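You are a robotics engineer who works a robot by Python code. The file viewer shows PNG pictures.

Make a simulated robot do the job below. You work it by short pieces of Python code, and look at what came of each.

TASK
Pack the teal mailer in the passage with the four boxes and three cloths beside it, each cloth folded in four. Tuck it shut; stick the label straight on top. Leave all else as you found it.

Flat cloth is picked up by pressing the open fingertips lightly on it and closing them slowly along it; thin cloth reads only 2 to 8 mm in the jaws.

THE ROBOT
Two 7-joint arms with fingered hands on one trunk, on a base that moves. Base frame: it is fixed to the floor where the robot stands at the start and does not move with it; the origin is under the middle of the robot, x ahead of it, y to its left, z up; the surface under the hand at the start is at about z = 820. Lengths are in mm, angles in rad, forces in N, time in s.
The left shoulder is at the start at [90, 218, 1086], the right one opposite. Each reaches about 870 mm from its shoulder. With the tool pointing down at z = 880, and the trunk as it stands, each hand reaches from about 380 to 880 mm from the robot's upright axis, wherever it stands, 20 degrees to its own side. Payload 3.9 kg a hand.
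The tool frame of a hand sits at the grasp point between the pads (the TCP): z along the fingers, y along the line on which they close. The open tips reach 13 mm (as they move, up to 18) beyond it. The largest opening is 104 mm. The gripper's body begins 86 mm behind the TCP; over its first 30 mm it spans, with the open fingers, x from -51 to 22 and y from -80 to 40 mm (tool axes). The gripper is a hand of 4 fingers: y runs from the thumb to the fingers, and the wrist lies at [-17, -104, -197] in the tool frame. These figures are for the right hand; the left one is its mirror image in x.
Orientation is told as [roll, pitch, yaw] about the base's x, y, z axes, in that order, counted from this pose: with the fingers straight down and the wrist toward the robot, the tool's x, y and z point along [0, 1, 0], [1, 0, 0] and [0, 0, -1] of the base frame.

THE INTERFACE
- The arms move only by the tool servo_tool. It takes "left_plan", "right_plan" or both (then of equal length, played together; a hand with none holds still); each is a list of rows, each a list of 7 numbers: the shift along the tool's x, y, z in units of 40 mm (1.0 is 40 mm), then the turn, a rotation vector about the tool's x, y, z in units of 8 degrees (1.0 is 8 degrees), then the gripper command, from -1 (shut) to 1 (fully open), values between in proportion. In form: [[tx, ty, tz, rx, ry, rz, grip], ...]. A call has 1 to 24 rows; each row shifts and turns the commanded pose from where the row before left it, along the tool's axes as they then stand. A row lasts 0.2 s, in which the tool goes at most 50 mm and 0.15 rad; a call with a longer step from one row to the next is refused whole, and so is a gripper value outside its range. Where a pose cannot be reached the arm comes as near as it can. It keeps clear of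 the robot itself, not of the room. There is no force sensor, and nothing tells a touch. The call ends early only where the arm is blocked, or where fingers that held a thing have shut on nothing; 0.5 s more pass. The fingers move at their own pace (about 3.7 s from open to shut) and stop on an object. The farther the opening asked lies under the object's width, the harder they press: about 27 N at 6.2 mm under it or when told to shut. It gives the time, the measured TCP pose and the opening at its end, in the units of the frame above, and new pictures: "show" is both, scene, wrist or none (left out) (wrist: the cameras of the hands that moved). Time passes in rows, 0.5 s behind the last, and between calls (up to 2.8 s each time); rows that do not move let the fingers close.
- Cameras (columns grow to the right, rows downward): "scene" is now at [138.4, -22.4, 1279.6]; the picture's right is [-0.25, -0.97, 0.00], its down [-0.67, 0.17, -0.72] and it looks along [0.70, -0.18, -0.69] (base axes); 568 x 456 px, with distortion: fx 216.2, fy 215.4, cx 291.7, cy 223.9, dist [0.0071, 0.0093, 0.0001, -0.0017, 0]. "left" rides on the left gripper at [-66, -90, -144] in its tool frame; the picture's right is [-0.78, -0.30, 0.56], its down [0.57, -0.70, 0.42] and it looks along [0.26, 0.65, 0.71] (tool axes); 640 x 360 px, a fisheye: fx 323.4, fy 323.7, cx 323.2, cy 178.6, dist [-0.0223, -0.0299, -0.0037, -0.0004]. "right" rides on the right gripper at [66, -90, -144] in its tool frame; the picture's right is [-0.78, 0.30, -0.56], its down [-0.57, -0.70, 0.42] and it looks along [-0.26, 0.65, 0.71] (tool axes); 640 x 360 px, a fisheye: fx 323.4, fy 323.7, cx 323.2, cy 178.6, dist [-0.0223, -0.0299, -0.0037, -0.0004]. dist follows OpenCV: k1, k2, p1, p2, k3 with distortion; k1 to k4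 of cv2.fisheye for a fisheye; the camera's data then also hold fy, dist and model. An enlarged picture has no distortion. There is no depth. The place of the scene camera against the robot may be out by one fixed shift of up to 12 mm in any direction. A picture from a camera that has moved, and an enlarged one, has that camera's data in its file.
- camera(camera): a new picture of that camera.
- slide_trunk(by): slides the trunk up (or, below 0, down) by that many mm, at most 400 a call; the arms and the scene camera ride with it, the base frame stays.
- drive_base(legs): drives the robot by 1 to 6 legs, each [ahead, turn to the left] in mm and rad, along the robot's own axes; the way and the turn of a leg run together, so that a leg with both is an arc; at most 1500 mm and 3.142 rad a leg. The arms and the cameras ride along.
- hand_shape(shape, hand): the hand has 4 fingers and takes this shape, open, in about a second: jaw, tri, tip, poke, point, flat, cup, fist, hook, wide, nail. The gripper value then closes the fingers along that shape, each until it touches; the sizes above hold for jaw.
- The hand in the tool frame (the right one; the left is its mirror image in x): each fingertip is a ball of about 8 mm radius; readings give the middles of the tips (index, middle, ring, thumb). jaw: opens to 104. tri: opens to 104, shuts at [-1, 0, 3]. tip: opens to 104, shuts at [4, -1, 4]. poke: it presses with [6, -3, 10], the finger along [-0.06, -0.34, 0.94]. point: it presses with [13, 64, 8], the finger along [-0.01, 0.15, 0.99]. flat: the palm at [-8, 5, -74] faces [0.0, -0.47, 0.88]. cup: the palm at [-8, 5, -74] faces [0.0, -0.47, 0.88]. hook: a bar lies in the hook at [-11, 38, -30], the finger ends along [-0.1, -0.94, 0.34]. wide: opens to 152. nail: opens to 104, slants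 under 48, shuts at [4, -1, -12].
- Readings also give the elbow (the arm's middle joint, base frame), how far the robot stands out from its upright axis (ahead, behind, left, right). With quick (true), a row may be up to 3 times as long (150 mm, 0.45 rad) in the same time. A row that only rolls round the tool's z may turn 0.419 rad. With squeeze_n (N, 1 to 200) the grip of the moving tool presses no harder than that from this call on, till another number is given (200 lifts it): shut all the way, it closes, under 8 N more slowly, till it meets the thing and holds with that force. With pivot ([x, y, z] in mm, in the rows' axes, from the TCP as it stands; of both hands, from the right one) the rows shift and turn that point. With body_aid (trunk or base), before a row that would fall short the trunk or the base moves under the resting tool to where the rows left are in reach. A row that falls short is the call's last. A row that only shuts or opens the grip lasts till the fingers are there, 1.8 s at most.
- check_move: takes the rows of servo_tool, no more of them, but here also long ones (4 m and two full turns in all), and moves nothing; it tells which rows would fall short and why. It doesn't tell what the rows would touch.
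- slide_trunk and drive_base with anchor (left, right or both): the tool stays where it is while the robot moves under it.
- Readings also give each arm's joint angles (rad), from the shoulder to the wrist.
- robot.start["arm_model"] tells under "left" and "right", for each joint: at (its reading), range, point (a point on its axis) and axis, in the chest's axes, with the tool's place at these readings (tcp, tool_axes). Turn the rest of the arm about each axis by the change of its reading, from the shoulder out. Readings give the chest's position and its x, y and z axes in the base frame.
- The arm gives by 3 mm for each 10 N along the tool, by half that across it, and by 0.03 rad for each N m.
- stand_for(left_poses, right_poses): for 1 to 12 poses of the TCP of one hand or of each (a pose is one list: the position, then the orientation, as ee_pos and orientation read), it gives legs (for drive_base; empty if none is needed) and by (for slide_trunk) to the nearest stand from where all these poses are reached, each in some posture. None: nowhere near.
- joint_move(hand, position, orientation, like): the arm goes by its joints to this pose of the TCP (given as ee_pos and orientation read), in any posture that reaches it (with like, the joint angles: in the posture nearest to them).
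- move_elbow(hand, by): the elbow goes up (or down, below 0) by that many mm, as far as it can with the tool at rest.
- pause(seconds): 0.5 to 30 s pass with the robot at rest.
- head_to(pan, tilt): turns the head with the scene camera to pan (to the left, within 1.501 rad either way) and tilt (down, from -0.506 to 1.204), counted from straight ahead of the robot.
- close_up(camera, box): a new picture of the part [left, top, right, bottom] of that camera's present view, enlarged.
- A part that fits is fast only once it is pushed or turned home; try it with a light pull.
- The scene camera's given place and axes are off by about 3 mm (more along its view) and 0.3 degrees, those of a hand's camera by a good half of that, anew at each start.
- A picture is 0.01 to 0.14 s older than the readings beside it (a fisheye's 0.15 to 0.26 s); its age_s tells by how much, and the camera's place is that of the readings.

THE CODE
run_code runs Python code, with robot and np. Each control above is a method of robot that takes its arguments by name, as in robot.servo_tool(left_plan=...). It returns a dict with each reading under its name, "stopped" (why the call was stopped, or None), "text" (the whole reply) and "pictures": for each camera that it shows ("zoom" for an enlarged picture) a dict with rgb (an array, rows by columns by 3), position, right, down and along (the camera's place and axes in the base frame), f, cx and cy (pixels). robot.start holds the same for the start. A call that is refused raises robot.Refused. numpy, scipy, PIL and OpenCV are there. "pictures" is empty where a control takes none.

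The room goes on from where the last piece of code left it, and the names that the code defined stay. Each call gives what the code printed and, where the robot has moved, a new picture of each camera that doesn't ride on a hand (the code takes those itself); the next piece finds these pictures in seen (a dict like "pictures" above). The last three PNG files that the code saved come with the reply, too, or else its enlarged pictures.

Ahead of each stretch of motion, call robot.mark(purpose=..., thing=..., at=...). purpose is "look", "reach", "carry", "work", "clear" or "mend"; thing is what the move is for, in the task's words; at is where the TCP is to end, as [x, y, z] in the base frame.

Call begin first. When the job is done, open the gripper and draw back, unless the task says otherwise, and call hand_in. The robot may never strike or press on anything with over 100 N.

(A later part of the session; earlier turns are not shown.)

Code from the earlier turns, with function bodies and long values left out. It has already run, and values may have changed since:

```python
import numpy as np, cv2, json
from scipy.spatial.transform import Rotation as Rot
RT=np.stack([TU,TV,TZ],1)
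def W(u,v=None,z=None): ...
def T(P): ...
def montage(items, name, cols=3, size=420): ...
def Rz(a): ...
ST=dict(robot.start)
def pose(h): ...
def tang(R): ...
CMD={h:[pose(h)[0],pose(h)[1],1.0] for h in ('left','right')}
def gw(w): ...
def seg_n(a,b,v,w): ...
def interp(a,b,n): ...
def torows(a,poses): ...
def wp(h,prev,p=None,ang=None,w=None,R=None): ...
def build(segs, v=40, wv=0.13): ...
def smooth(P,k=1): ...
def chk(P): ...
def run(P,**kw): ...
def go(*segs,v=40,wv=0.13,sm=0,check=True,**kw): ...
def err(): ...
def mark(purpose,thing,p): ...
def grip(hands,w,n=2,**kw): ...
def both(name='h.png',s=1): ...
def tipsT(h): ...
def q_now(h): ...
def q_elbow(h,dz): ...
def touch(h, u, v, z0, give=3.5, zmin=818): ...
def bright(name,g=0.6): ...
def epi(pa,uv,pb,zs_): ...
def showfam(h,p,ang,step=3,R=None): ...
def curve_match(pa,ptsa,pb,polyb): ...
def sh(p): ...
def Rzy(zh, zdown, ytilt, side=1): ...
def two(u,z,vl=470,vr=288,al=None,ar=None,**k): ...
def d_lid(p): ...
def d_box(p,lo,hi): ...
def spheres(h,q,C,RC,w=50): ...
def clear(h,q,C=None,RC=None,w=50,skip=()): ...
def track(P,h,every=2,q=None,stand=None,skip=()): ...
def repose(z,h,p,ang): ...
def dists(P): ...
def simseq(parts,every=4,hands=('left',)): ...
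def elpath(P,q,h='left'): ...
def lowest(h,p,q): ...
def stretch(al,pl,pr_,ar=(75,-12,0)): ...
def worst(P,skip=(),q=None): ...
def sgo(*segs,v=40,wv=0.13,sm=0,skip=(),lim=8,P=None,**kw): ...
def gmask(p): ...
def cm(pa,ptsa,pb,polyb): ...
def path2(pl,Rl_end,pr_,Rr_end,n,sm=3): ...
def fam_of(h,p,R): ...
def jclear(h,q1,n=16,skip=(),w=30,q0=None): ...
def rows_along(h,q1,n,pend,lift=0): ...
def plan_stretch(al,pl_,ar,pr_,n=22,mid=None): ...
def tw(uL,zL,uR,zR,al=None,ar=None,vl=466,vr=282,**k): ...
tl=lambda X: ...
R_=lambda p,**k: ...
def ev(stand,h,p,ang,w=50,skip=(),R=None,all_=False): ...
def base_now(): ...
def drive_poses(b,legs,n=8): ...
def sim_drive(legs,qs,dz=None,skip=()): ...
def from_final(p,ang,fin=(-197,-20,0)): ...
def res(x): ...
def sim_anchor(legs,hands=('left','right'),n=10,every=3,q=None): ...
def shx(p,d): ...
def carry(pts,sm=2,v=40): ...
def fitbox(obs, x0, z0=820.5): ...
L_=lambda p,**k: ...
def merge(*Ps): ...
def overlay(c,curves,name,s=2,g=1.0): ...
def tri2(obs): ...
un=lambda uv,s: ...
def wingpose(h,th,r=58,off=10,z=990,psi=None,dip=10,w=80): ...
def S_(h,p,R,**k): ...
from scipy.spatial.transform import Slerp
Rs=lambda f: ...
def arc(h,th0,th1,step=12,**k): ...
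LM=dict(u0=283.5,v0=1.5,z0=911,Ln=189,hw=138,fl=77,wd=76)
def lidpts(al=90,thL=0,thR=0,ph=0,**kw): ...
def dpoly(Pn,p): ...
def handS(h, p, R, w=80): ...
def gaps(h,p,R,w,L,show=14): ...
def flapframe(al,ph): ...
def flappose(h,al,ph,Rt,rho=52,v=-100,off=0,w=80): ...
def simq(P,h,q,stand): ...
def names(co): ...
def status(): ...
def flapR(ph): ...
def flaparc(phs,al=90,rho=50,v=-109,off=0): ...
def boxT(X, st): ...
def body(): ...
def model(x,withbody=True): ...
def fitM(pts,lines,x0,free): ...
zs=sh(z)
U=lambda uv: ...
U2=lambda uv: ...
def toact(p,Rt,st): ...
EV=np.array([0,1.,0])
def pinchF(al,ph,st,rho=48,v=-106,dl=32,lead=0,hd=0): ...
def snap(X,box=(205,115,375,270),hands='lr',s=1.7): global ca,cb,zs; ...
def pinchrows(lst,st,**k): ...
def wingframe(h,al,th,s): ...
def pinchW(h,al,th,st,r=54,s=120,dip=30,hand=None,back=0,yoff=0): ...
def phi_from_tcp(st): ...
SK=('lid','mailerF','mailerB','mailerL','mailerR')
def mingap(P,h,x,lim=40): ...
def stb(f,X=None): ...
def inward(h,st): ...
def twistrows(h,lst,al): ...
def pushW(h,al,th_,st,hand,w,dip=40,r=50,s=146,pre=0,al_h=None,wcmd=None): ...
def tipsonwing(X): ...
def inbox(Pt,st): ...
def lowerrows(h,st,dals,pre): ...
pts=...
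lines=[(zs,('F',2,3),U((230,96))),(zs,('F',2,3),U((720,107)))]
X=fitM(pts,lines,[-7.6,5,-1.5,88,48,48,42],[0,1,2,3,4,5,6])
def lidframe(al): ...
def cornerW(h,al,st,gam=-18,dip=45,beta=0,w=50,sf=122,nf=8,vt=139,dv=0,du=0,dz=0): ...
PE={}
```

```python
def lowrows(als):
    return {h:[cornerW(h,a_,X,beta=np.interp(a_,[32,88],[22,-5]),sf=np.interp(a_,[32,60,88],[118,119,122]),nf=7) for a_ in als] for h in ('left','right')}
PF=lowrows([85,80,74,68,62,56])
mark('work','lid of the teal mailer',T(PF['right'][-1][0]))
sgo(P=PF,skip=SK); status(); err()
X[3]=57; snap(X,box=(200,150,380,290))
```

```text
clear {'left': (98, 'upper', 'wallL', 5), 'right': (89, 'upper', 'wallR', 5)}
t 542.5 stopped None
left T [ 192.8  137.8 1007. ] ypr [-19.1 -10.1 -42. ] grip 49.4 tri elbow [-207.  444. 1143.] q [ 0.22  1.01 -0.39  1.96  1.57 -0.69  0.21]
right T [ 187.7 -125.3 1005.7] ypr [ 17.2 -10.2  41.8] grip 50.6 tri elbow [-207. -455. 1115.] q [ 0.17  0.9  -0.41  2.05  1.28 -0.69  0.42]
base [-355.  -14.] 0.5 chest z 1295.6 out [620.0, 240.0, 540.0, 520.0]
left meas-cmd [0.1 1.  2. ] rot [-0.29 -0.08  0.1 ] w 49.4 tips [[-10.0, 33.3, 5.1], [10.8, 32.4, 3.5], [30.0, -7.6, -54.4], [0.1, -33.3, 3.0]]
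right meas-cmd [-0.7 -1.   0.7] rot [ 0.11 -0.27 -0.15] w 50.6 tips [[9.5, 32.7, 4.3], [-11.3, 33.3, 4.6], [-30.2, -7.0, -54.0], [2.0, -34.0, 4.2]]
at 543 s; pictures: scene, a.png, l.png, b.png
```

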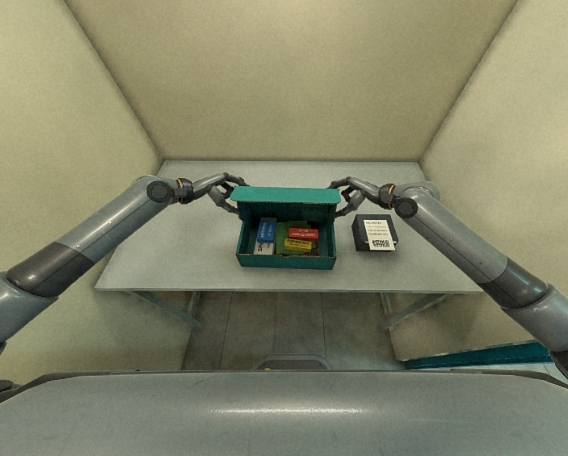

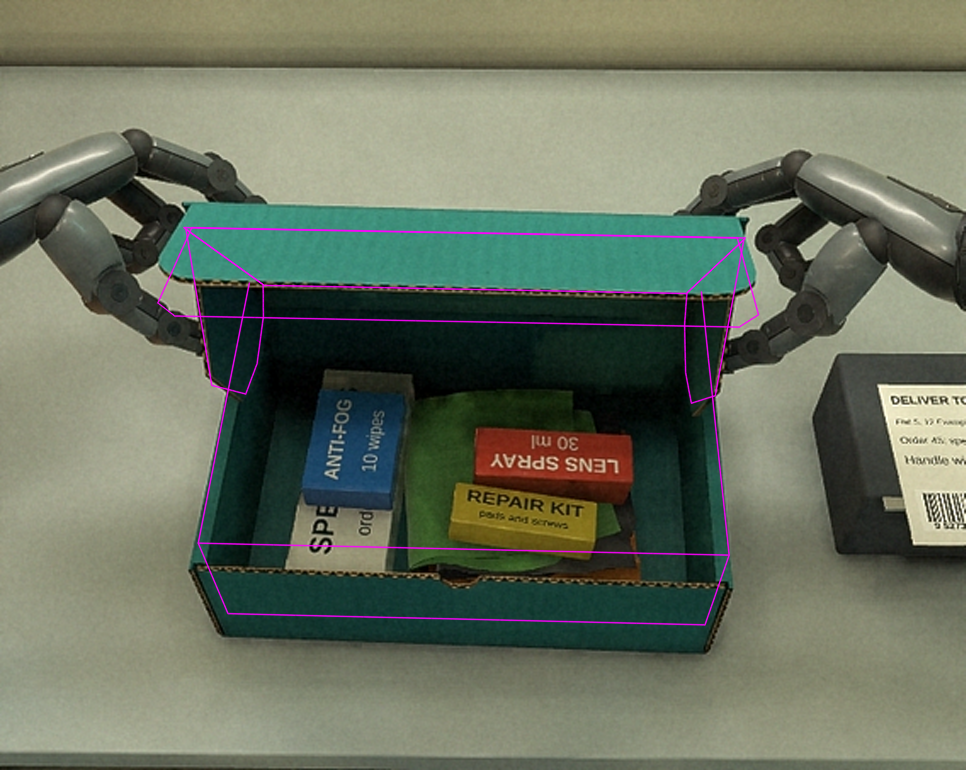

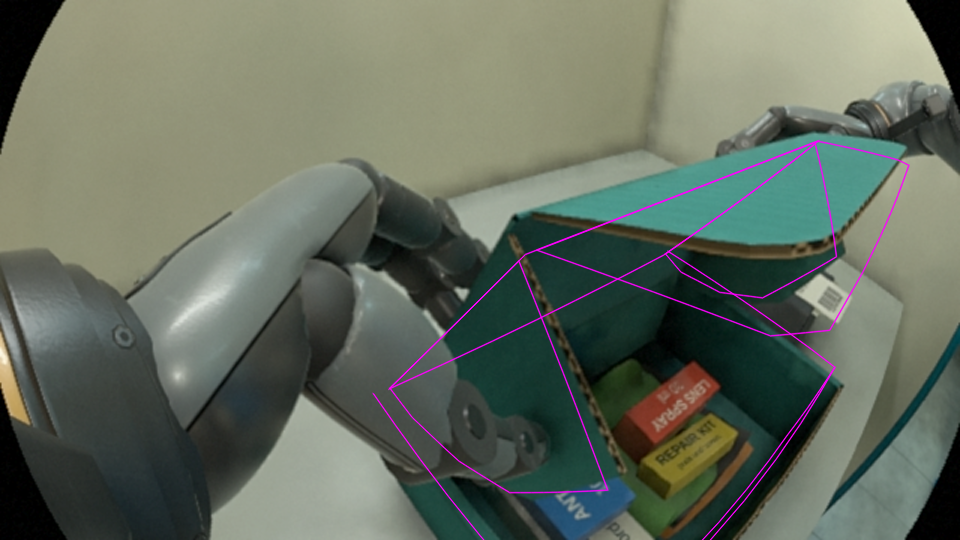

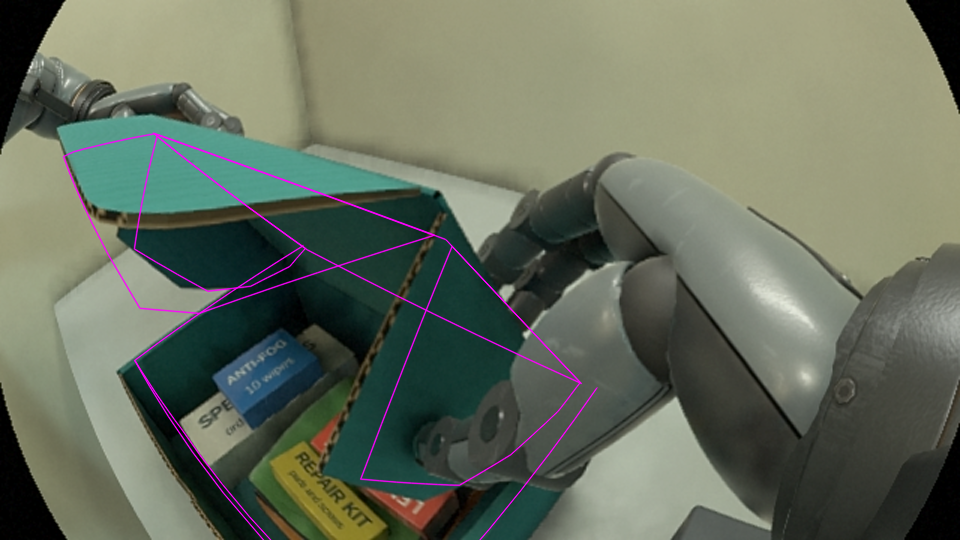

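```python
pts=[(zs,('rim',2),U((732,586))),(zs,('front',2),U((709,653))),(zs,('rim',1),U((192,567))),(zs,('front',1),U((220,636))),(zs,('panel',1),U((183,203))),(zs,('panel',2),U((748,218))),(ca,('panel',1),U2((514,216))),(ca,('L',4),U2((622,471))),(cb,('R',4),U2((324,472))),(cb,('L',4),U2((118,235))),(cb,('panel',2),U2((440,193))),(cb,('rim',1),U2((119,374))),(ca,('rim',2),U2((842,386)))]
lines=[(zs,('F',2,3),U((200,282))),(zs,('F',2,3),U((720,295))),(zs,('L',4,5),U((201,320))),(zs,('R',4,5),U((727,330)))]
X=fitM(pts,lines,[-22,5,-1.5,67,96,96,42],[0,1,2,3,4,5,6])
def tipsonlid(X,hands=('left','right')):
  O,e,nin=lidframe(X[3])
  for h in hands:
    P_,R__=pose(h)
    for nm,t in zip('imrt',ST[h+'_fingertips']):
        if nm=='r': continue
        x=inbox(T(P_+R__@np.array(t)),X)-O; print(h,nm,'s %.1f d %.1f v %.1f z %.1f'%(x@e,x@nin,x[1],x[2]))
tipsonlid(X)
```

```text
fit [-24.4   6.9  -1.7  64.   96.3  94.1  43.7] res [-2.3  0.2 -2.9  0.5 -1.9  0.3 -0.6  0.2 -2.8  0.7 -0.9  1.   0.3 -5.
  4.8  3.8  4.8 -5.   2.8 -5.2 -2.4  6.   1.4 -6.   7.8 -5.   0.5 -0.5
  3.2 -1.1]
left i s 112.8 d -7.7 v 110.2 z 104.7
left m s 98.6 d -7.7 v 125.6 z 92.0
left t s 123.6 d 52.7 v 138.0 z 87.9
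right i s 110.9 d -8.8 v -113.2 z 103.6
right m s 95.1 d -9.9 v -126.7 z 89.8
right t s 122.1 d 51.9 v -139.6 z 86.9
at 543 s; pictures: none, as the robot has not moved
```

```python
Xs=X.copy(); Xs[1]=5.5
PF={h:[cornerW(h,a_,Xs,beta=b_,sf=s_,nf=7) for a_,b_,s_ in [(61,11.5,108),(56,13,106),(50,15,105),(44,17.5,105),(38,20,105),(32,22,105)]] for h in ('left','right')}
for h in PF: print(h,T(CMD[h][0]).round(0),[T(p[0]).round(0).tolist() for p in PF[h]]); print(gaps(h,T(PF[h][-1][0]),PF[h][-1][1],50,model([*Xs[:3],32,95,95,43],False),8))
mark('work','lid of the teal mailer',T(PF['right'][-1][0]))
sgo(P=PF,skip=SK); status(); err()
X[3]=33; snap(X,box=(200,160,380,300))
```

```text
left [ 193.  137. 1005.] [[190.0, 137.0, 999.0], [184.0, 137.0, 993.0], [176.0, 137.0, 986.0], [169.0, 137.0, 979.0], [162.0, 138.0, 971.0], [156.0, 138.0, 962.0]]
{'ttip-L': -5.3, 'mtip-panel': -2.9, 'itip-panel': 2.2, 'thumb-L': 4.0, 'mtip-L': 4.9}
right [ 188. -124. 1005.] [[182.0, -124.0, 999.0], [176.0, -124.0, 993.0], [169.0, -124.0, 986.0], [161.0, -123.0, 979.0], [154.0, -123.0, 971.0], [148.0, -123.0, 962.0]]
{'ttip-R': -5.3, 'mtip-panel': -2.9, 'itip-panel': 2.2, 'thumb-R': 4.0, 'mtip-R': 4.9}
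clear {'left': (97, 'upper', 'wallL', 1), 'right': (79, 'thumb', 'disp', 5)}
t 544.4 stopped None
left T [155.8 138.5 963.4] ypr [-21.  -21.1 -38. ] grip 49.7 tri elbow [-262.  438. 1121.] q [-0.01  0.96 -0.34  2.03  1.61 -0.52 -0.14]
right T [ 148.3 -123.8  964.8] ypr [ 17.5 -21.7  37.7] grip 50.4 tri elbow [-268. -454. 1101.] q [-0.06  0.88 -0.44  2.13  1.13 -0.43  0.23]
base [-355.  -14.] 0.5 chest z 1295.5 out [580.0, 240.0, 540.0, 520.0]
left meas-cmd [0.1 0.7 1.2] rot [-0.17 -0.16 -0.06] w 49.7 tips [[-11.1, 32.5, 3.5], [10.8, 32.4, 3.5], [30.0, -7.6, -54.4], [0.1, -33.3, 3.0]]
right meas-cmd [ 0.3 -0.7  2.6] rot [ 0.09 -0.86 -0.21] w 50.4 tips [[10.2, 30.8, 4.4], [-11.3, 36.1, 4.2], [-29.8, -6.8, -55.1], [-1.3, -33.7, 2.4]]
at 544 s; pictures: scene, a.png, l.png, b.png
```

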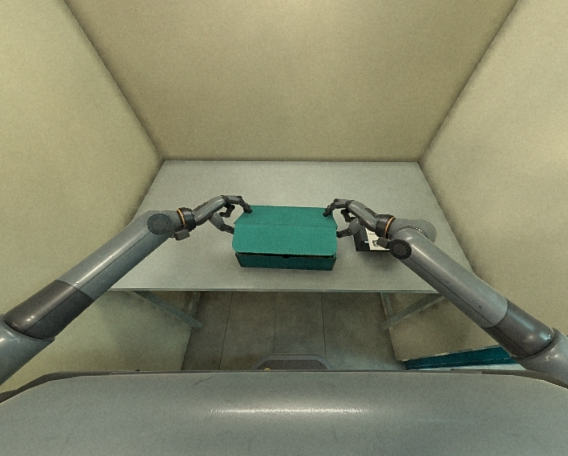

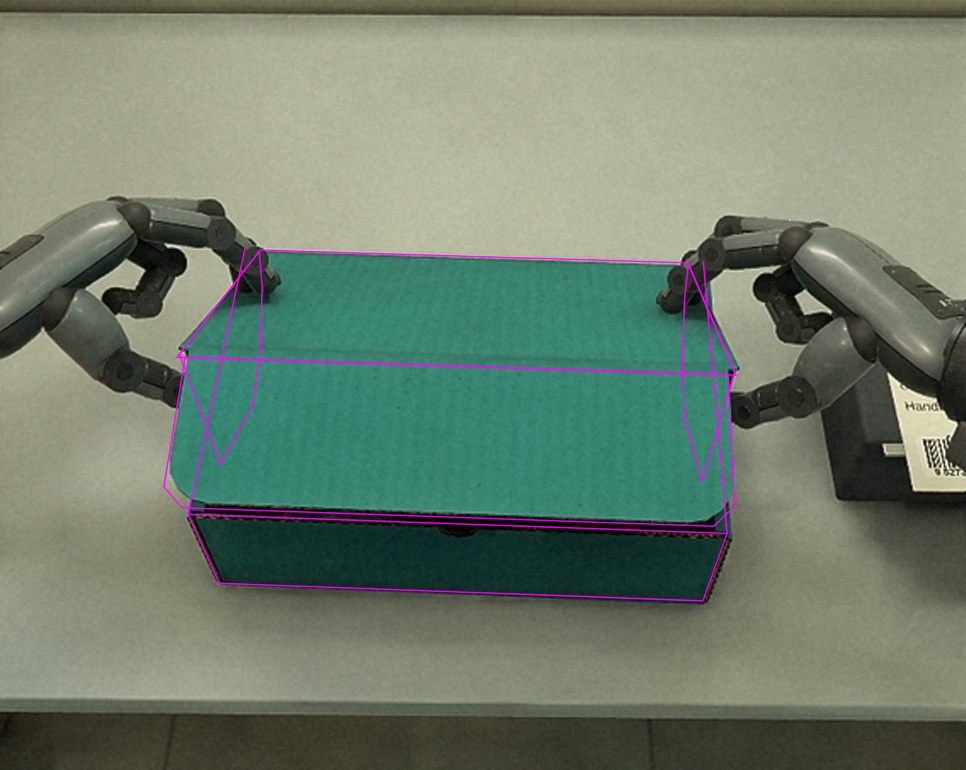

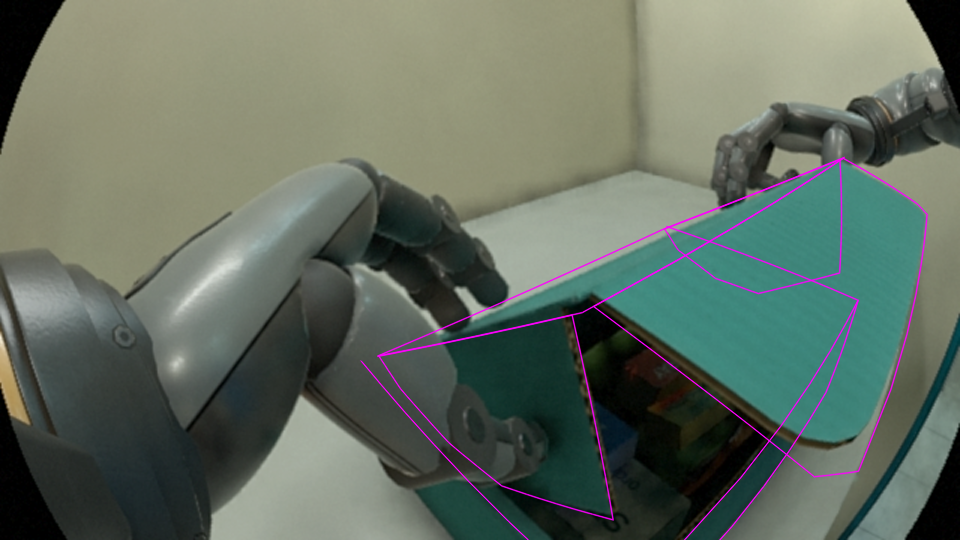

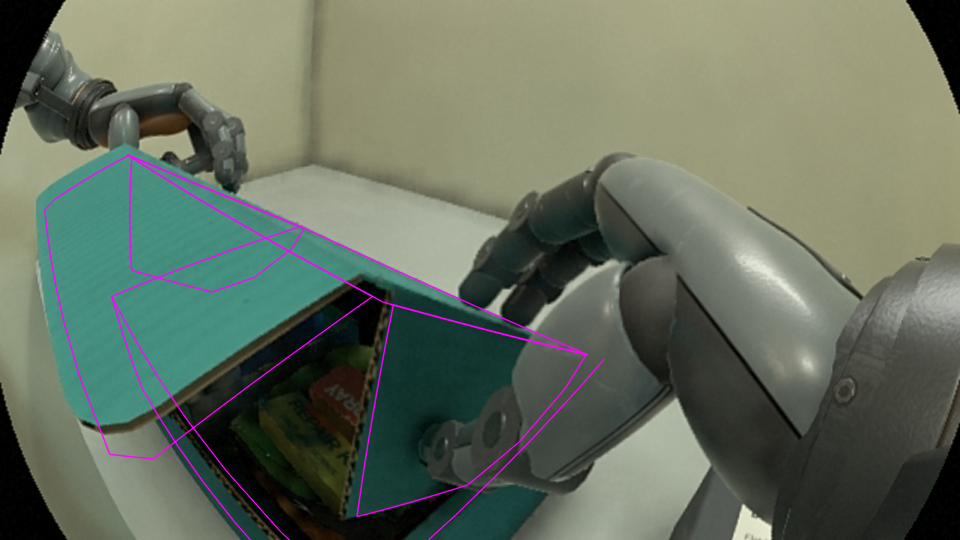

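```python
pts=[(zs,('rim',2),U((731,539))),(zs,('front',2),U((708,602))),(zs,('rim',1),U((188,517))),(zs,('front',1),U((218,584))),(zs,('panel',1),U((179,349))),(zs,('panel',2),U((738,369))),(ca,('L',4),U2((611,518))),(cb,('R',4),U2((344,517))),(zs,('panel',0),U((259,250))),(zs,('panel',3),U((690,263)))]
lines=[(zs,('F',2,3),U((215,505))),(zs,('F',2,3),U((690,522))),(ca,('F',5,4),U2((700,375))),(cb,('F',5,4),U2((250,350)))]
X=fitM(pts,lines[:2],[-24,6,-1.7,34,96,96,43],[0,1,2,3,4,5,6]); tipsonlid(X)
MM=montage([('left',340,310,50),('right',300,315,45)],'b.png',2,560); bright('b.png',0.7)
def tuckR(al,ph,st,rho=45,D=66,dl=25,v=0,nt=9,nf=9,lift=0):
    # right hand: thumb tip on the flap, lower fingertip on the lid
    O,e,nin=lidframe(al); p_=np.radians(ph); Q=O+LM['Ln']*e
    ths,thd=rho*np.cos(p_)+nt*np.sin(p_),rho*np.sin(p_)-nt*np.cos(p_); Th=Q+ths*e+thd*nin+v*EV; w=D-17
    dl_=np.radians(dl); tt_=np.array([0,-w/2-9,3]); fs=[np.array([x,w/2+8,4]) for x in (10.2,-11)]
    def mk(t):
        y=-e*np.cos(t)-nin*np.sin(t); m=-e*np.sin(t)+nin*np.cos(t); z=m*np.cos(dl_)+EV*np.sin(dl_); return np.stack([np.cross(y,z),y,z],1)
    from scipy.optimize import brentq
    t=brentq(lambda t:max((Th+mk(t)@(f-tt_)-O)@nin for f in fs)+nf,0,1.5); Rt=mk(t)
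    p,R=toact(Th-Rt@tt_+np.array([0,0,lift]),Rt,st); return [W(*p),R,gw(w)]
for dl in (10,25,40):
    B=[tuckR(a_,p_,X,dl=dl) for a_,p_ in [(34,43),(33,55),(32,70),(32,85),(31,100),(31,112),(26,112),(19,108)]]
    print(dl,[T(b[0]).round(0).tolist() for b in B[::3]],[tang(b[1]).round(0).tolist() for b in B[::3]])
    A=interp(CMD['right'],[CMD['right'][0]+[0,0,70],CMD['right'][1],CMD['right'][2]],3); A+=interp(A[-1],B[0],10)
    print('   ',simq({'right':A},'right',q_now('right'),None)[1:],simq({'right':A+B},'right',q_now('right'),None)[1:])
    print('   ',gaps('right',T(B[0][0]),B[0][1],49,model([*X[:3],34,91,91,43],False),12),gaps('right',T(B[5][0]),B[5][1],49,model([*X[:3],31,91,91,112],False),12))
```

```text
fit [-27.4   5.5  -2.4  34.4  94.2  94.8  44.6] res [-1.3  0.8 -2.   2.5 -0.1 -0.5  0.4  0.2 -0.9  0.6  0.3  2.2  0.5  0.5
  1.9 -1.9  1.9  0.5  0.9  2.2  1.  -1. ]
left i s 106.0 d -9.8 v 111.7 z 67.9
left m s 90.6 d -5.0 v 126.5 z 55.3
left t s 133.0 d 44.7 v 139.2 z 38.2
right i s 104.3 d -10.8 v -111.7 z 67.8
right m s 86.2 d -10.9 v -124.5 z 57.6
right t s 130.0 d 41.8 v -141.1 z 38.8
10 [[87.0, 10.0, 1021.0], [91.0, 9.0, 997.0], [101.0, 9.0, 970.0]] [[-2.0, 1.0, 10.0], [-2.0, -24.0, 10.0], [-2.0, -31.0, 10.0]]
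    (True, np.float64(0.14), array([-158., -300., 1038.]), np.float64(300.0), np.float64(462.0)) (True, np.float64(0.14), array([-208., -362., 1042.]), np.float64(300.0), np.float64(462.0))
    {'mtip-panel': -0.8, 'ttip-F': -0.7, 'itip-panel': 2.4, 'itip-F': 10.2, 'mtip-F': 10.2} {'ttip-F': -1.3, 'mtip-panel': -0.9, 'itip-panel': 1.1, 'ring-panel': 2.0, 'ring-F': 2.0, 'thumb-F': 10.8, 'finger-panel': 11.7}
25 [[87.0, 9.0, 1022.0], [90.0, 9.0, 998.0], [101.0, 8.0, 970.0]] [[-2.0, -1.0, 25.0], [-2.0, -26.0, 25.0], [-2.0, -34.0, 25.0]]
    (True, np.float64(0.14), array([-221., -315., 1022.]), np.float64(315.0), np.float64(462.0)) (True, np.float64(0.14), array([-333., -336., 1027.]), np.float64(315.0), np.float64(462.0))
    {'mtip-panel': -0.8, 'ttip-F': -0.6, 'itip-panel': 6.6, 'mtip-F': 10.4, 'thumb-F': 11.0, 'itip-F': 11.1} {'ring-panel': -4.3, 'ring-F': -1.9, 'ttip-F': -1.3, 'mtip-panel': -0.9, 'itip-panel': 3.6, 'thumb-F': 10.3, 'finger-panel': 10.6}
40 [[87.0, 8.0, 1022.0], [90.0, 8.0, 998.0], [100.0, 8.0, 971.0]] [[-2.0, -3.0, 40.0], [-2.0, -28.0, 40.0], [-2.0, -35.0, 40.0]]
    (True, np.float64(0.14), array([-286., -314., 1015.]), np.float64(314.0), np.float64(462.0)) (True, np.float64(0.14), array([-412., -224., 1034.]), np.float64(224.0), np.float64(462.0))
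    {'mtip-panel': -0.8, 'ttip-F': -0.6, 'ring-panel': 3.6, 'ring-F': 5.0, 'thumb-F': 8.7, 'itip-panel': 10.2, 'mtip-F': 10.7, 'finger-panel': 11.9} {'ring-panel': -10.8, 'ring-F': -7.6, 'ttip-F': -1.3, 'mtip-panel': -0.9, 'palm-panel': 0.9, 'palm-F': 0.9, 'itip-panel': 5.7, 'finger-panel': 9.1, 'thumb-F': 9.2}
at 544 s; pictures: b.png
```

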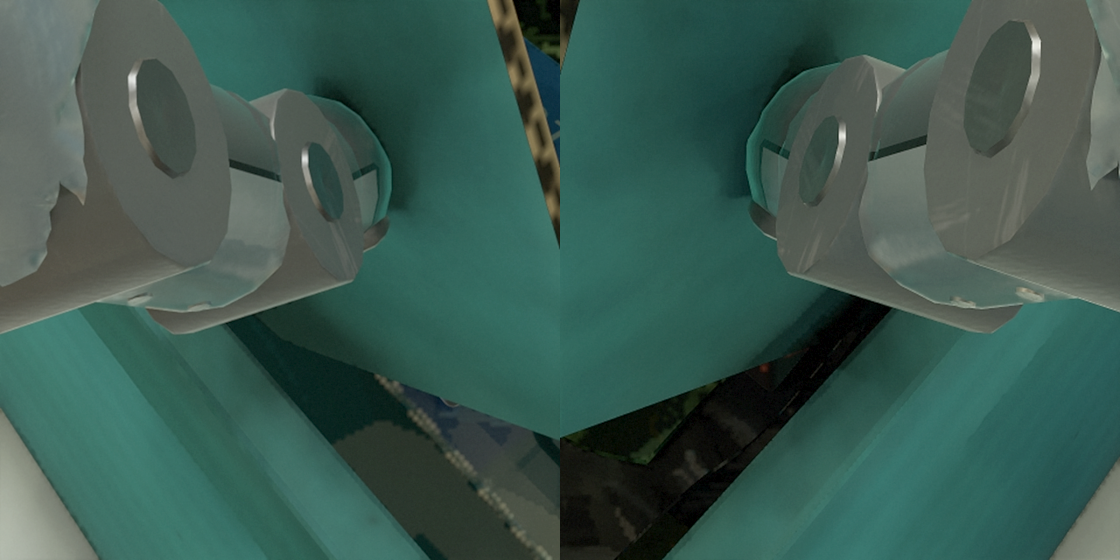

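```python
def boxparts(x):
    M=model(x,False); u0,u1,v0,v1=91.5,284.,-146.5,149.5
    M['back']=boxT(np.array([[u1,v0,911],[u1,v1,911],[u1,v1,821],[u1,v0,821],[u1,v0,911.]]),x[:3]); M['frontw']=boxT(np.array([[93,v0,911],[93,v1,911],[93,v1,821],[93,v0,821],[93,v0,911.]]),x[:3])
    for k,vv in (('sideL',146),('sideR',-143)): M[k]=boxT(np.array([[u0,vv,911],[u1,vv,911],[u1,vv,821],[u0,vv,821],[u0,vv,911.]]),x[:3])
    return M
def braceL(st,hd,dip,yt,w=50,v=25,z=890,off=0):
    Rt=Rzy(hd,dip,yt,1); fs=[Rt@np.array([x,w/2+8,4]) for x in (-10.2,11)]; mid=np.mean(fs,0)
    p=np.array([285.5+8+off,v,z])-mid; p[0]=285.5+8+off-min(f[0] for f in fs)
    p,R=toact(p,Rt,st); return [W(*p),R,gw(w)]
for hd,dip,yt,w in [(-120,35,30,50),(-130,35,20,50),(-135,35,30,50),(-125,30,40,50),(-135,40,10,30),(-130,35,10,20),(-135,30,0,20),(-115,35,45,50),(-110,35,50,70)]:
    b_=braceL(X,hd,dip,yt,w); A=interp(CMD['left'],[b_[0]+[0,0,70],b_[1],b_[2]],10); A+=interp(A[-1],b_,3)
    print((hd,dip,yt,w),'rot',np.degrees(Rot.from_matrix(CMD['left'][1].T@b_[1]).magnitude()).round(0),simq({'left':A},'left',q_now('left'),None)[1:],gaps('left',T(b_[0]),b_[1],w,boxparts(X),12))
```

```text
(-120, 35, 30, 50) rot 47.0 (True, np.float64(0.5), array([ -88.,  337., 1117.]), np.float64(337.0), np.float64(439.0)) {'thumb-panel': -12.2, 'ring-panel': -8.3, 'ring-back': -6.6, 'mtip-back': -0.4, 'itip-back': 3.5, 'palm-back': 7.9, 'palm-panel': 8.2, 'itip-panel': 9.3, 'finger-back': 10.4, 'ttip-panel': 11.1}
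(-130, 35, 20, 50) rot 41.0 (True, np.float64(0.52), array([ -61.,  310., 1129.]), np.float64(310.0), np.float64(437.0)) {'thumb-panel': -16.8, 'ring-back': -1.9, 'ring-panel': -1.4, 'itip-back': -0.4, 'mtip-back': 1.4, 'itip-panel': 6.3}
(-135, 35, 30, 50) rot 47.0 (True, np.float64(0.51), array([ -49.,  304., 1140.]), np.float64(304.0), np.float64(439.0)) {'thumb-panel': -7.9, 'itip-back': -0.4, 'mtip-back': -0.4, 'ring-back': 1.4, 'ring-panel': 1.9, 'itip-panel': 6.8, 'ttip-panel': 9.2}
(-125, 30, 40, 50) rot 57.0 (True, np.float64(0.5), array([ -64.,  319., 1131.]), np.float64(319.0), np.float64(440.0)) {'thumb-panel': -10.9, 'ring-back': -3.2, 'ring-panel': -2.4, 'ttip-panel': -0.7, 'mtip-back': -0.4, 'itip-back': 6.2, 'finger-back': 11.5, 'itip-panel': 11.6}
(-135, 40, 10, 30) rot 37.0 (True, np.float64(0.53), array([ -34.,  271., 1146.]), np.float64(271.0), np.float64(436.0)) {'thumb-panel': -13.0, 'itip-back': -0.5, 'thumb-back': 3.5, 'itip-panel': 6.5, 'mtip-back': 6.5}
(-130, 35, 10, 20) rot 38.0 (True, np.float64(0.53), array([ -38.,  271., 1140.]), np.float64(271.0), np.float64(435.0)) {'thumb-panel': -14.5, 'thumb-back': -1.9, 'itip-back': -0.5, 'mtip-back': 4.5, 'itip-panel': 6.0, 'ttip-back': 7.6, 'finger-back': 12.0}
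(-135, 30, 0, 20) rot 43.0 (False, np.float64(0.32), array([ -41.,  240., 1127.]), np.float64(223.0), np.float64(433.0)) {'thumb-panel': -17.7, 'thumb-back': -17.6, 'itip-back': -0.4, 'ttip-back': 2.2, 'itip-panel': 5.6, 'mtip-back': 7.1, 'thumb-L': 9.3}
(-115, 35, 45, 50) rot 61.0 (True, np.float64(0.48), array([ -87.,  330., 1113.]), np.float64(330.0), np.float64(441.0)) {'ring-panel': -11.4, 'ring-back': -9.2, 'thumb-panel': -8.9, 'ttip-panel': -2.9, 'mtip-back': -0.4, 'palm-back': 2.1, 'palm-panel': 2.6, 'finger-back': 8.9, 'itip-back': 9.6}
(-110, 35, 50, 70) rot 68.0 (True, np.float64(0.47), array([ -97.,  329., 1103.]), np.float64(329.0), np.float64(442.0)) {'ring-panel': -10.9, 'ttip-panel': -8.8, 'ring-back': -8.7, 'thumb-panel': -1.6, 'palm-panel': -1.4, 'palm-back': -1.1, 'mtip-back': -0.4, 'finger-back': 7.5}
at 544 s; pictures: none, as the robot has not moved
```

```python
def braceT(st,hd,dip,yt,w=50,v=25,z=880,off=0):
    Rt=Rzy(hd,dip,yt,1); t=Rt@np.array([0,-w/2-9,3]); p=np.array([285.5+8+off,v,z])-t
    p,R=toact(p,Rt,st); return [W(*p),R,gw(w)]
for hd,dip,yt,v in [(-125,35,-15,40),(-130,35,-15,40),(-135,35,-15,40),(-130,45,-15,40),(-135,45,-20,40),(-125,25,-20,40),(-135,50,-30,40),(-140,40,-30,40)]:
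    b_=braceT(X,hd,dip,yt,v=v); A=interp(CMD['left'],[b_[0]+[0,0,90],b_[1],b_[2]],10); A+=interp(A[-1],b_,3); o=simq({'left':A},'left',q_now('left'),None)
    print((hd,dip,yt),'rot',np.degrees(Rot.from_matrix(CMD['left'][1].T@b_[1]).magnitude()).round(0),o[1:],gaps('left',T(b_[0]),b_[1],50,boxparts(X),12),clear('left',o[0],skip=SK))
print('corner')
for hd,dip,yt,v in [(-108,40,0,112),(-105,40,-10,112),(-100,35,-10,115),(-100,40,-15,118),(-95,35,0,118)]:
    b_=braceL(X,hd,dip,yt,50,v=v,z=885); A=interp(CMD['left'],b_,10); o=simq({'left':A},'left',q_now('left'),None)
    print((hd,dip,yt),o[1:],gaps('left',T(b_[0]),b_[1],50,boxparts(X),12),clear('left',o[0],skip=SK))
```

```text
(-125, 35, -15) rot 35.0 (False, np.float64(0.33), array([ -47.,  229., 1118.]), np.float64(215.0), np.float64(431.0)) {'thumb-back': -5.7, 'thumb-panel': -3.2, 'ttip-back': 0.7} (95, 'flange', 'table')
(-130, 35, -15) rot 39.0 (False, np.float64(0.49), array([ -41.,  227., 1124.]), np.float64(227.0), np.float64(431.0)) {'thumb-back': -1.5, 'thumb-panel': 0.6, 'ttip-back': 0.6} (100, 'flange', 'table')
(-135, 35, -15) rot 43.0 (False, np.float64(0.38), array([ -20.,  214., 1153.]), np.float64(214.0), np.float64(431.0)) {'ttip-back': 0.6, 'thumb-back': 1.6, 'thumb-panel': 4.4} (100, 'palm', 'table')
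(-130, 45, -15) rot 36.0 (False, np.float64(0.21), array([  -3.,  195., 1186.]), np.float64(195.0), np.float64(432.0)) {'thumb-back': -4.5, 'thumb-panel': -4.0, 'ttip-back': 0.6} (96, 'palm', 'table')
(-135, 45, -20) rot 43.0 (False, np.float64(0.46), array([ -18.,  212., 1157.]), np.float64(212.0), np.float64(431.0)) {'ttip-back': 0.5, 'thumb-back': 0.7, 'thumb-panel': 1.3} (106, 'palm', 'table')
(-125, 25, -20) rot 42.0 (False, np.float64(0.32), array([ -44.,  222., 1120.]), np.float64(222.0), np.float64(429.0)) {'thumb-back': -2.8, 'ttip-back': 0.7, 'thumb-panel': 4.7} (85, 'barrel', 'table')
(-135, 50, -30) rot 50.0 (False, np.float64(0.42), array([ -28.,  222., 1141.]), np.float64(221.0), np.float64(431.0)) {'ttip-back': 0.3, 'thumb-back': 1.4, 'thumb-panel': 2.5} (117, 'flange', 'table')
(-140, 40, -30) rot 55.0 (False, np.float64(0.26), array([ -30.,  221., 1139.]), np.float64(219.0), np.float64(430.0)) {'ttip-back': 0.3, 'thumb-back': 3.6, 'thumb-panel': 10.8} (121, 'flange', 'table')
corner
(-108, 40, 0) (True, np.float64(0.54), array([-132.,  369., 1104.]), np.float64(369.0), np.float64(435.0)) {'thumb-sideL': -12.2, 'ttip-L': -3.2, 'thumb-L': -2.6, 'itip-back': -0.5, 'ttip-sideL': 3.6, 'mtip-back': 3.7, 'finger-back': 7.7, 'finger-panel': 9.4, 'itip-panel': 10.6, 'ring-back': 10.6} (73, 'palm', 'table')
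(-105, 40, -10) (True, np.float64(0.54), array([-131.,  359., 1096.]), np.float64(359.0), np.float64(434.0)) {'thumb-sideL': -8.0, 'itip-back': -0.5, 'ttip-sideL': 0.0, 'thumb-L': 2.8, 'ttip-L': 5.2, 'mtip-back': 6.6, 'finger-back': 6.9, 'finger-panel': 8.5, 'itip-panel': 10.8} (72, 'palm', 'table')
(-100, 35, -10) (True, np.float64(0.54), array([-146.,  358., 1086.]), np.float64(358.0), np.float64(433.0)) {'thumb-sideL': -10.9, 'itip-back': -0.5, 'thumb-L': 0.7, 'ttip-sideL': 3.1, 'mtip-back': 5.2, 'ttip-L': 5.4, 'finger-back': 6.1, 'finger-panel': 7.9, 'itip-panel': 10.3, 'ring-back': 11.6} (65, 'palm', 'table')
(-100, 40, -15) (True, np.float64(0.54), array([-143.,  360., 1089.]), np.float64(360.0), np.float64(433.0)) {'thumb-sideL': -4.1, 'ttip-sideL': -3.9, 'itip-back': -0.5, 'finger-back': 5.8, 'mtip-back': 7.2, 'finger-panel': 7.4, 'thumb-L': 8.3, 'ttip-L': 9.9, 'itip-panel': 10.9} (72, 'palm', 'table')
(-95, 35, 0) (True, np.float64(0.53), array([-172.,  382., 1090.]), np.float64(382.0), np.float64(435.0)) {'thumb-L': -11.2, 'thumb-sideL': -7.1, 'itip-back': -0.5, 'mtip-back': 0.6, 'ttip-L': 2.9, 'finger-back': 5.2, 'ring-back': 5.8, 'finger-panel': 7.3, 'finger-sideL': 8.3, 'ring-sideL': 8.9, 'itip-panel': 10.1, 'finger-L': 11.4} (65, 'palm', 'table')
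at 544 s; pictures: none, as the robot has not moved
```

```python
for hd,dip,yt,v in [(-115,38,-5,115),(-118,38,-5,115),(-120,38,-8,115),(-120,35,-5,118)]:
    b_=braceL(X,hd,dip,yt,50,v=v,z=885); print((hd,dip,yt),gaps('left',T(b_[0]),b_[1],50,boxparts(X),14))
VP=85
def tk(a_,p_,**k): return tuckR(a_,p_,X,dl=8,v=VP,**k)
t0=tk(35.5,45,lift=4); c0=CMD['right']; sl_=Slerp([0,1],Rot.from_matrix([c0[1],t0[1]])); p_=T(c0[0])
PR=smooth(build([S_('right',p_+[0,-16,22],c0[1],v=25),S_('right',(122,-125,1058),sl_(0.2).as_matrix()),S_('right',(92,-10,1062),sl_(0.7).as_matrix()),S_('right',T(t0[0])+[0,-8,24],t0[1]),S_('right',T(t0[0]),t0[1],w=49,v=13)]),1)
x=X.copy(); x[3]=37; x[4]=x[5]=91; print(mingap(PR,'right',x))
B=[tk(a_,p_) for a_,p_ in [(34,43),(33,55),(32,70),(32,85),(31,100),(31,112),(26,112),(19,108)]]
q=track({'right':PR['right']+B},'right',3,skip=SK)
# left: swing the thumb 8 mm off the wing about the middle fingertip
cl=CMD['left']; piv=cl[0]+cl[1]@np.array([10.8,32.4,3.5]); O,e,nin=lidframe(X[3]); ax=RT@Rz(np.radians(X[2]))@e
for ang in (9,-9):
    Rr=Rot.from_rotvec(ax*np.radians(ang)).as_matrix(); cand=[piv+Rr@(cl[0]-piv),Rr@cl[1],cl[2]]
    print(ang,gaps('left',T(cand[0]),cand[1],50,model([*X[:3],34.4,91,91,44],False),12))
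def handdist(a,b,wa=50,wb=49): return min(np.linalg.norm(c1-c2)-r1-r2 for c1,r1,_ in handS('left',T(a[0]),a[1],wa) for c2,r2,_ in handS('right',T(b[0]),b[1],wb))
print('hands',handdist(cl,t0),[round(handdist(b_,b2)) for b2 in B])
```

```text
(-115, 38, -5) {'ttip-sideL': -9.0, 'itip-back': -0.5, 'thumb-sideL': 2.5, 'ttip-L': 5.6, 'mtip-back': 6.7, 'finger-back': 9.0, 'itip-panel': 10.5, 'finger-panel': 10.6, 'thumb-L': 12.1}
(-118, 38, -5) {'ttip-sideL': -6.0, 'itip-back': -0.5, 'thumb-sideL': 5.5, 'mtip-back': 7.3, 'ttip-L': 7.9, 'finger-back': 9.5, 'itip-panel': 10.5, 'finger-panel': 11.1}
(-120, 38, -8) {'ttip-sideL': -2.4, 'itip-back': -0.5, 'mtip-back': 8.6, 'thumb-sideL': 9.4, 'finger-back': 9.7, 'itip-panel': 10.5, 'finger-panel': 11.2, 'ttip-L': 12.8}
(-120, 35, -5) {'ttip-sideL': -1.2, 'itip-back': -0.5, 'mtip-back': 7.2, 'finger-back': 10.1, 'itip-panel': 10.2, 'thumb-sideL': 10.7, 'finger-panel': 11.7, 'ttip-L': 11.9}
[('ttip-R', 0.2), ('ttip-R', 4.4), ('ttip-R', 0.7), ('ttip-F', 4.4), ('ttip-F', 18.4), ('ttip-F', 23.5), ('ttip-F', 26.9), ('mtip-panel', 25.3), ('mtip-panel', 21.4), ('mtip-panel', 16.0), ('mtip-panel', 7.8), ('mtip-panel', -2.1)]
r 0  tcp [ 148 -131  973] wr [  46 -304 1071] el [-267 -460 1109] m 0.37 j 4 q4 2.1 (80, 'upper', 'wallR')
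r 3  tcp [ 123 -117 1049] wr [  14 -268 1172] el [-275 -455 1103] m 0.1 j 4 q4 2.4 (85, 'upper', 'wallR')
r 6  tcp [  95  -12 1061] wr [ -15  -97 1236] el [-159 -362 1061] m 0.11 j 4 q4 2.4 (178, 'upper', 'wallR')
r 9  tcp [  93   79 1050] wr [  -6   40 1246] el [ -88 -251 1073] m 0.15 j 6 q4 2.1 (187, 'upper', 'disp')
r 12  tcp [  91   95 1020] wr [ -10   55 1216] el [ -94 -249 1068] m 0.22 j 6 q4 2.0 (188, 'upper', 'disp')
r 15  tcp [ 95  94 997] wr [ -80   58 1131] el [ -99 -281 1068] m 0.39 j 6 q4 2.0 (192, 'upper', 'disp')
r 18  tcp [105  94 969] wr [ -86   58 1080] el [-102 -286 1067] m 0.47 j 6 q4 1.8 (181, 'fore', 'disp')
r 19  tcp [ 95  94 951] wr [-108   59 1035] el [-107 -284 1063] m 0.46 j 6 q4 1.7 (150, 'flange', 'table')
worst (74, 'upper', 'wallR', 1)
9 {'thumb-L': -6.6, 'mtip-panel': -5.8, 'ttip-L': -2.8, 'itip-panel': 1.0, 'mtip-L': 3.5, 'finger-panel': 5.5, 'finger-L': 5.5}
-9 {'mtip-panel': -5.9, 'itip-panel': -3.6, 'ttip-L': -0.9, 'mtip-L': 3.4, 'thumb-L': 8.0, 'finger-panel': 8.5, 'finger-L': 9.1}
hands 51.83684805111808 [148, 150, 148, 144, 137, 129, 127, 125]
at 544 s; pictures: none, as the robot has not moved
```

```python
VP=98
t0=tk(36.5,45,lift=5); c0=CMD['right']; sl_=Slerp([0,1],Rot.from_matrix([c0[1],t0[1]])); p_=T(c0[0])
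PR=smooth(build([S_('right',p_+[0,-22,20],c0[1],v=20),S_('right',(135,-146,1040),sl_(0.05).as_matrix()),S_('right',(108,-85,1066),sl_(0.35).as_matrix()),S_('right',(92,20,1062),sl_(0.8).as_matrix()),S_('right',T(t0[0])+[0,-8,22],t0[1]),S_('right',T(t0[0]),t0[1],w=49,v=12)]),1)
x=X.copy(); x[3]=37; x[4]=x[5]=91; print(mingap(PR,'right',x))
piv=cl[0]+cl[1]@np.array([4,32.4,3.5]); PLf=[]
for ang in (-5,-10,-13):
    Rr=Rot.from_rotvec(ax*np.radians(ang)).as_matrix(); PLf.append([piv+Rr@(cl[0]-piv),Rr@cl[1],cl[2]])
print(gaps('left',T(PLf[-1][0]),PLf[-1][1],50,model([*X[:3],34.4,91,91,44],False),12),handdist(PLf[-1],t0))
PP=merge({'left':PLf},PR)
mark('reach','front flap of the teal mailer',T(t0[0]))
sgo(P=PP,skip=SK); status(); err()
snap(X,box=(200,160,380,300))
```

```text
[('mtip-panel', 0.2), ('ttip-R', 11.5), ('ttip-R', 14.4), ('ttip-panel', 7.1), ('ttip-F', 8.6), ('ttip-F', 21.7), ('ttip-F', 27.2), ('ttip-F', 28.7), ('mtip-panel', 27.8), ('mtip-panel', 23.5), ('mtip-panel', 18.3), ('mtip-panel', 10.7), ('mtip-panel', 1.7)]
{'mtip-panel': -4.8, 'itip-panel': -3.6, 'ttip-L': 2.5, 'mtip-L': 3.5, 'finger-panel': 10.1, 'finger-L': 10.8, 'thumb-L': 11.1} 39.15861910795542
clear {'left': (91, 'upper', 'wallL', 2), 'right': (65, 'upper', 'wallR', 2)}
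t 547.7 stopped None
left T [158.  143.5 966.2] ypr [-31.6 -16.8 -27.7] grip 49.9 tri elbow [-234.  448. 1140.] q [ 0.1   1.03 -0.4   2.04  1.52 -0.64 -0.1 ]
right T [  96.3  106.8 1031.4] ypr [-2.5  3.   7.9] grip 49.2 tri elbow [ -67. -245. 1090.] q [ 0.73  0.21 -1.1   1.98  0.19 -1.8   1.48]
base [-355.  -14.] 0.5 chest z 1295.7 out [580.0, 240.0, 540.0, 300.0]
left meas-cmd [0.5 0.8 1.8] rot [-0.26 -0.17  0.03] w 49.9 tips [[-11.1, 32.5, 3.5], [10.8, 32.4, 3.5], [30.0, -7.6, -54.4], [0.1, -33.3, 3.0]]
right meas-cmd [ 0.2 -0.5 -0.6] rot [-0.09  0.17 -0.1 ] w 49.2 tips [[10.0, 32.6, 4.3], [-10.3, 32.8, 4.5], [-29.5, -6.9, -53.7], [0.2, -34.2, 2.5]]
at 548 s; pictures: scene, a.png, l.png, b.png
```

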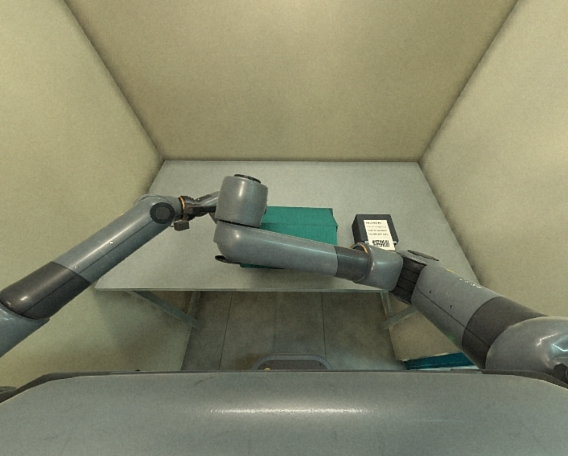

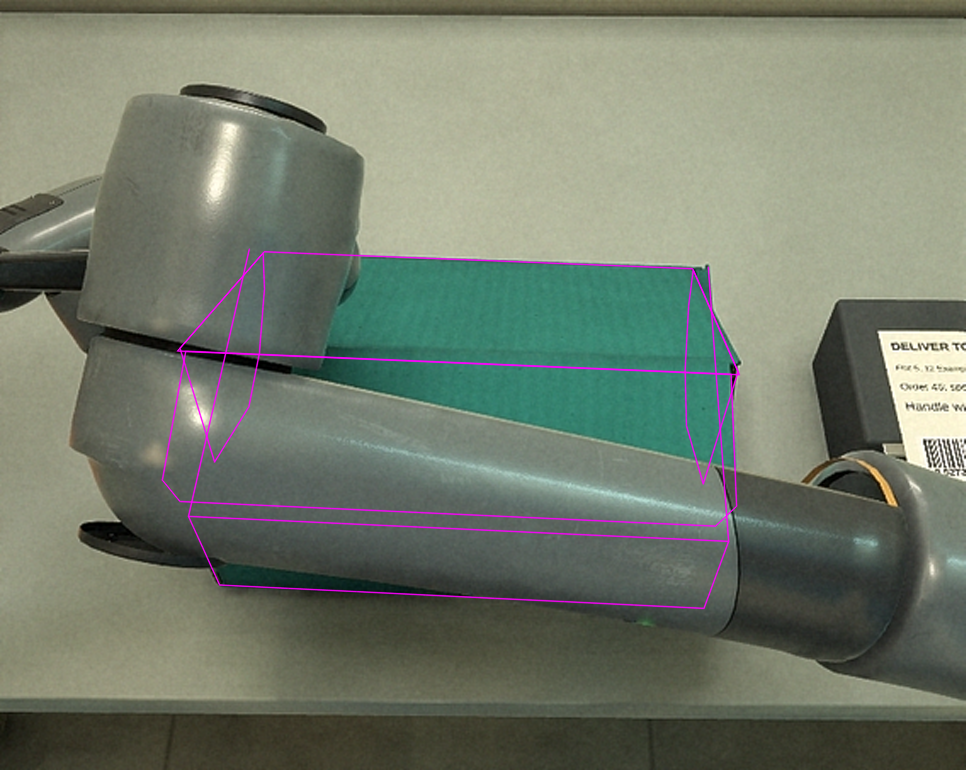

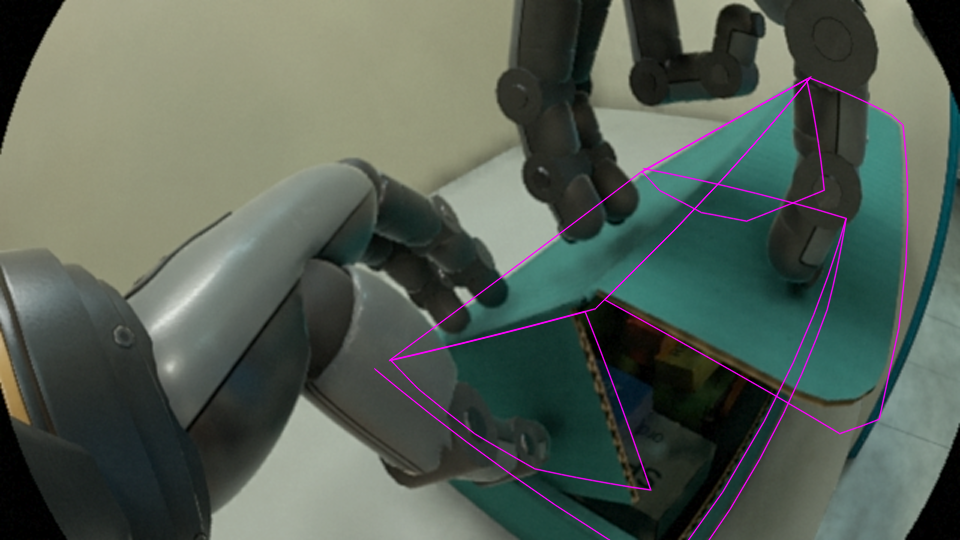

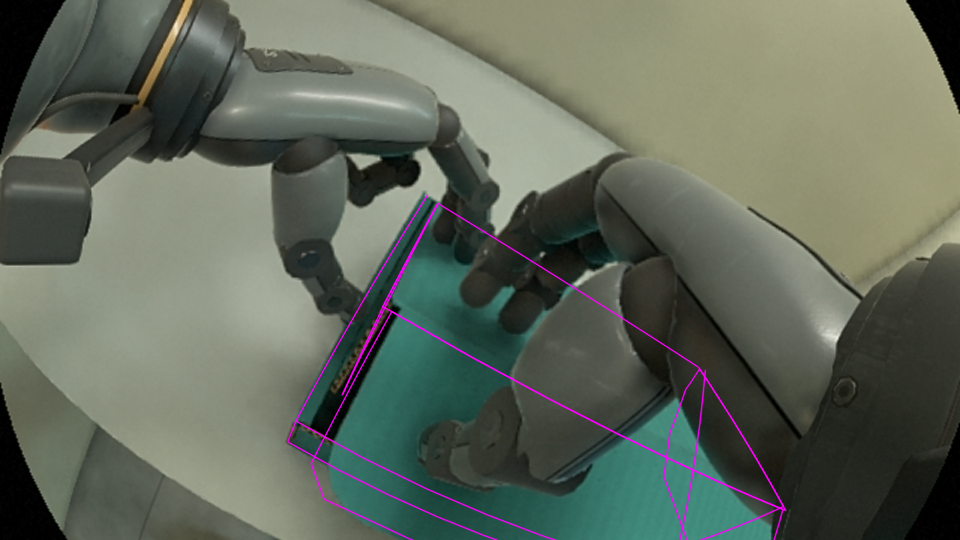

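```python
br=braceL(X,-120,38,-8,50,v=131,z=886,off=1.5); br0=braceL(X,-120,38,-8,50,v=137,z=905,off=16)
cl=CMD['left']; sl_=Slerp([0,1],Rot.from_matrix([cl[1],br[1]])); p_=T(cl[0])
PLf=smooth(build([S_('left',p_+[14,14,6],cl[1],n=1),S_('left',(222,168,950),sl_(0.6).as_matrix(),v=28),S_('left',T(br0[0]),br0[1],v=25),S_('left',T(br[0]),br[1],v=12)]),1)
x=X.copy(); x[3]=34.5; x[4]=x[5]=91
print([next(iter(gaps('left',T(p[0]),p[1],50,boxparts(x),30).items()),None) for p in PLf['left']]); print(gaps('left',T(br[0]),br[1],50,boxparts(x),14))
PR={'right':[tk(35,45),tk(33.5,47)]}
PP=merge({'left':[list(cl),list(cl)]+PLf['left']},PR); print(worst(PP,SK),chk(PP))
```

```text
[('mtip-panel', 5.4), ('mtip-panel', 10.4), ('mtip-panel', 13.4), ('mtip-panel', 14.1), ('mtip-back', 9.3), ('mtip-back', 10.1), ('itip-back', 11.0), ('itip-back', 10.7), ('itip-back', 5.8), ('itip-back', 1.0)]
{'itip-back': 1.0, 'mtip-back': 10.1, 'itip-panel': 10.4, 'finger-back': 11.2, 'finger-panel': 12.4, 'mtip-sideL': 12.4, 'itip-sideL': 12.8, 'ttip-sideL': 13.6, 'finger-sideL': 13.9}
{'left': (70, 'palm', 'table', 11), 'right': (186, 'upper', 'disp', 0)} every row is in reach
at 548 s; pictures: scene
```

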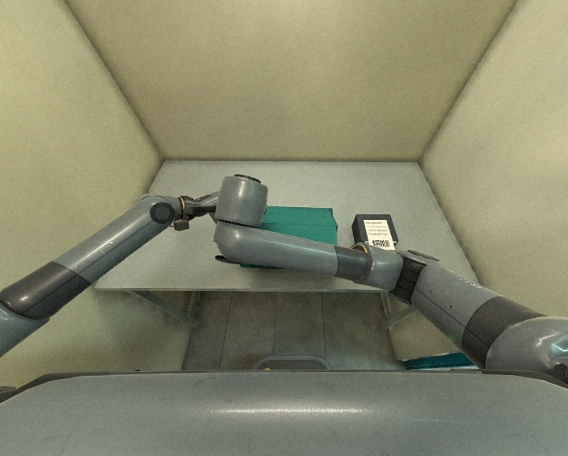

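```python
br=braceL(X,-120,38,-2,50,v=131,z=881,off=1.0)
PLf=smooth(build([S_('left',p_+[14,14,6],cl[1],n=1),S_('left',(222,168,950),sl_(0.6).as_matrix(),v=28),S_('left',T(br0[0]),br0[1],v=25),S_('left',T(br[0]),br[1],v=14)]),1)
print(gaps('left',T(br[0]),br[1],50,boxparts(x),14))
PP=merge({'left':[list(cl),list(cl)]+PLf['left']},PR)
mark('reach','back wall of the teal mailer (brace)',T(br[0]))
sgo(P=PP,skip=SK); status(); err()
X[3]=34; X[4]=X[5]=91; X[6]=47; snap(X,box=(200,160,380,300))
```

```text
{'itip-back': 0.5, 'mtip-back': 7.7, 'mtip-sideL': 10.1, 'ttip-sideL': 10.2, 'finger-back': 10.9, 'itip-sideL': 13.1, 'finger-sideL': 13.8, 'finger-panel': 14.0}
clear {'left': (66, 'palm', 'table', 11), 'right': (186, 'upper', 'disp', 0)}
t 550.6 stopped None
left T [250.1 152.2 883.7] ypr [-33.7  -1.5 -52.1] grip 49.9 tri elbow [ -71.  325. 1127.] q [ 0.7   0.56 -0.46  0.81  1.9  -1.25 -0.51]
right T [  89.6  107.1 1017.4] ypr [-2.5 -1.4  8.2] grip 48.7 tri elbow [ -74. -254. 1085.] q [ 0.7   0.24 -1.18  2.    0.08 -1.76  1.53]
base [-355.  -14.] 0.5 chest z 1295.6 out [690.0, 240.0, 420.0, 310.0]
left meas-cmd [ 0.  -0.3  0.8] rot [-0.03  0.13 -0.1 ] w 49.9 tips [[-11.1, 32.5, 3.5], [10.8, 32.4, 3.5], [30.0, -7.6, -54.4], [0.1, -33.3, 3.0]]
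right meas-cmd [-0.6 -0.4  0. ] rot [ 0.2  0.1 -0.1] w 48.7 tips [[10.0, 32.6, 4.3], [-11.5, 31.8, 2.8], [-29.5, -6.9, -53.7], [0.0, -32.7, 2.6]]
at 551 s; pictures: scene, a.png, l.png, b.png
```

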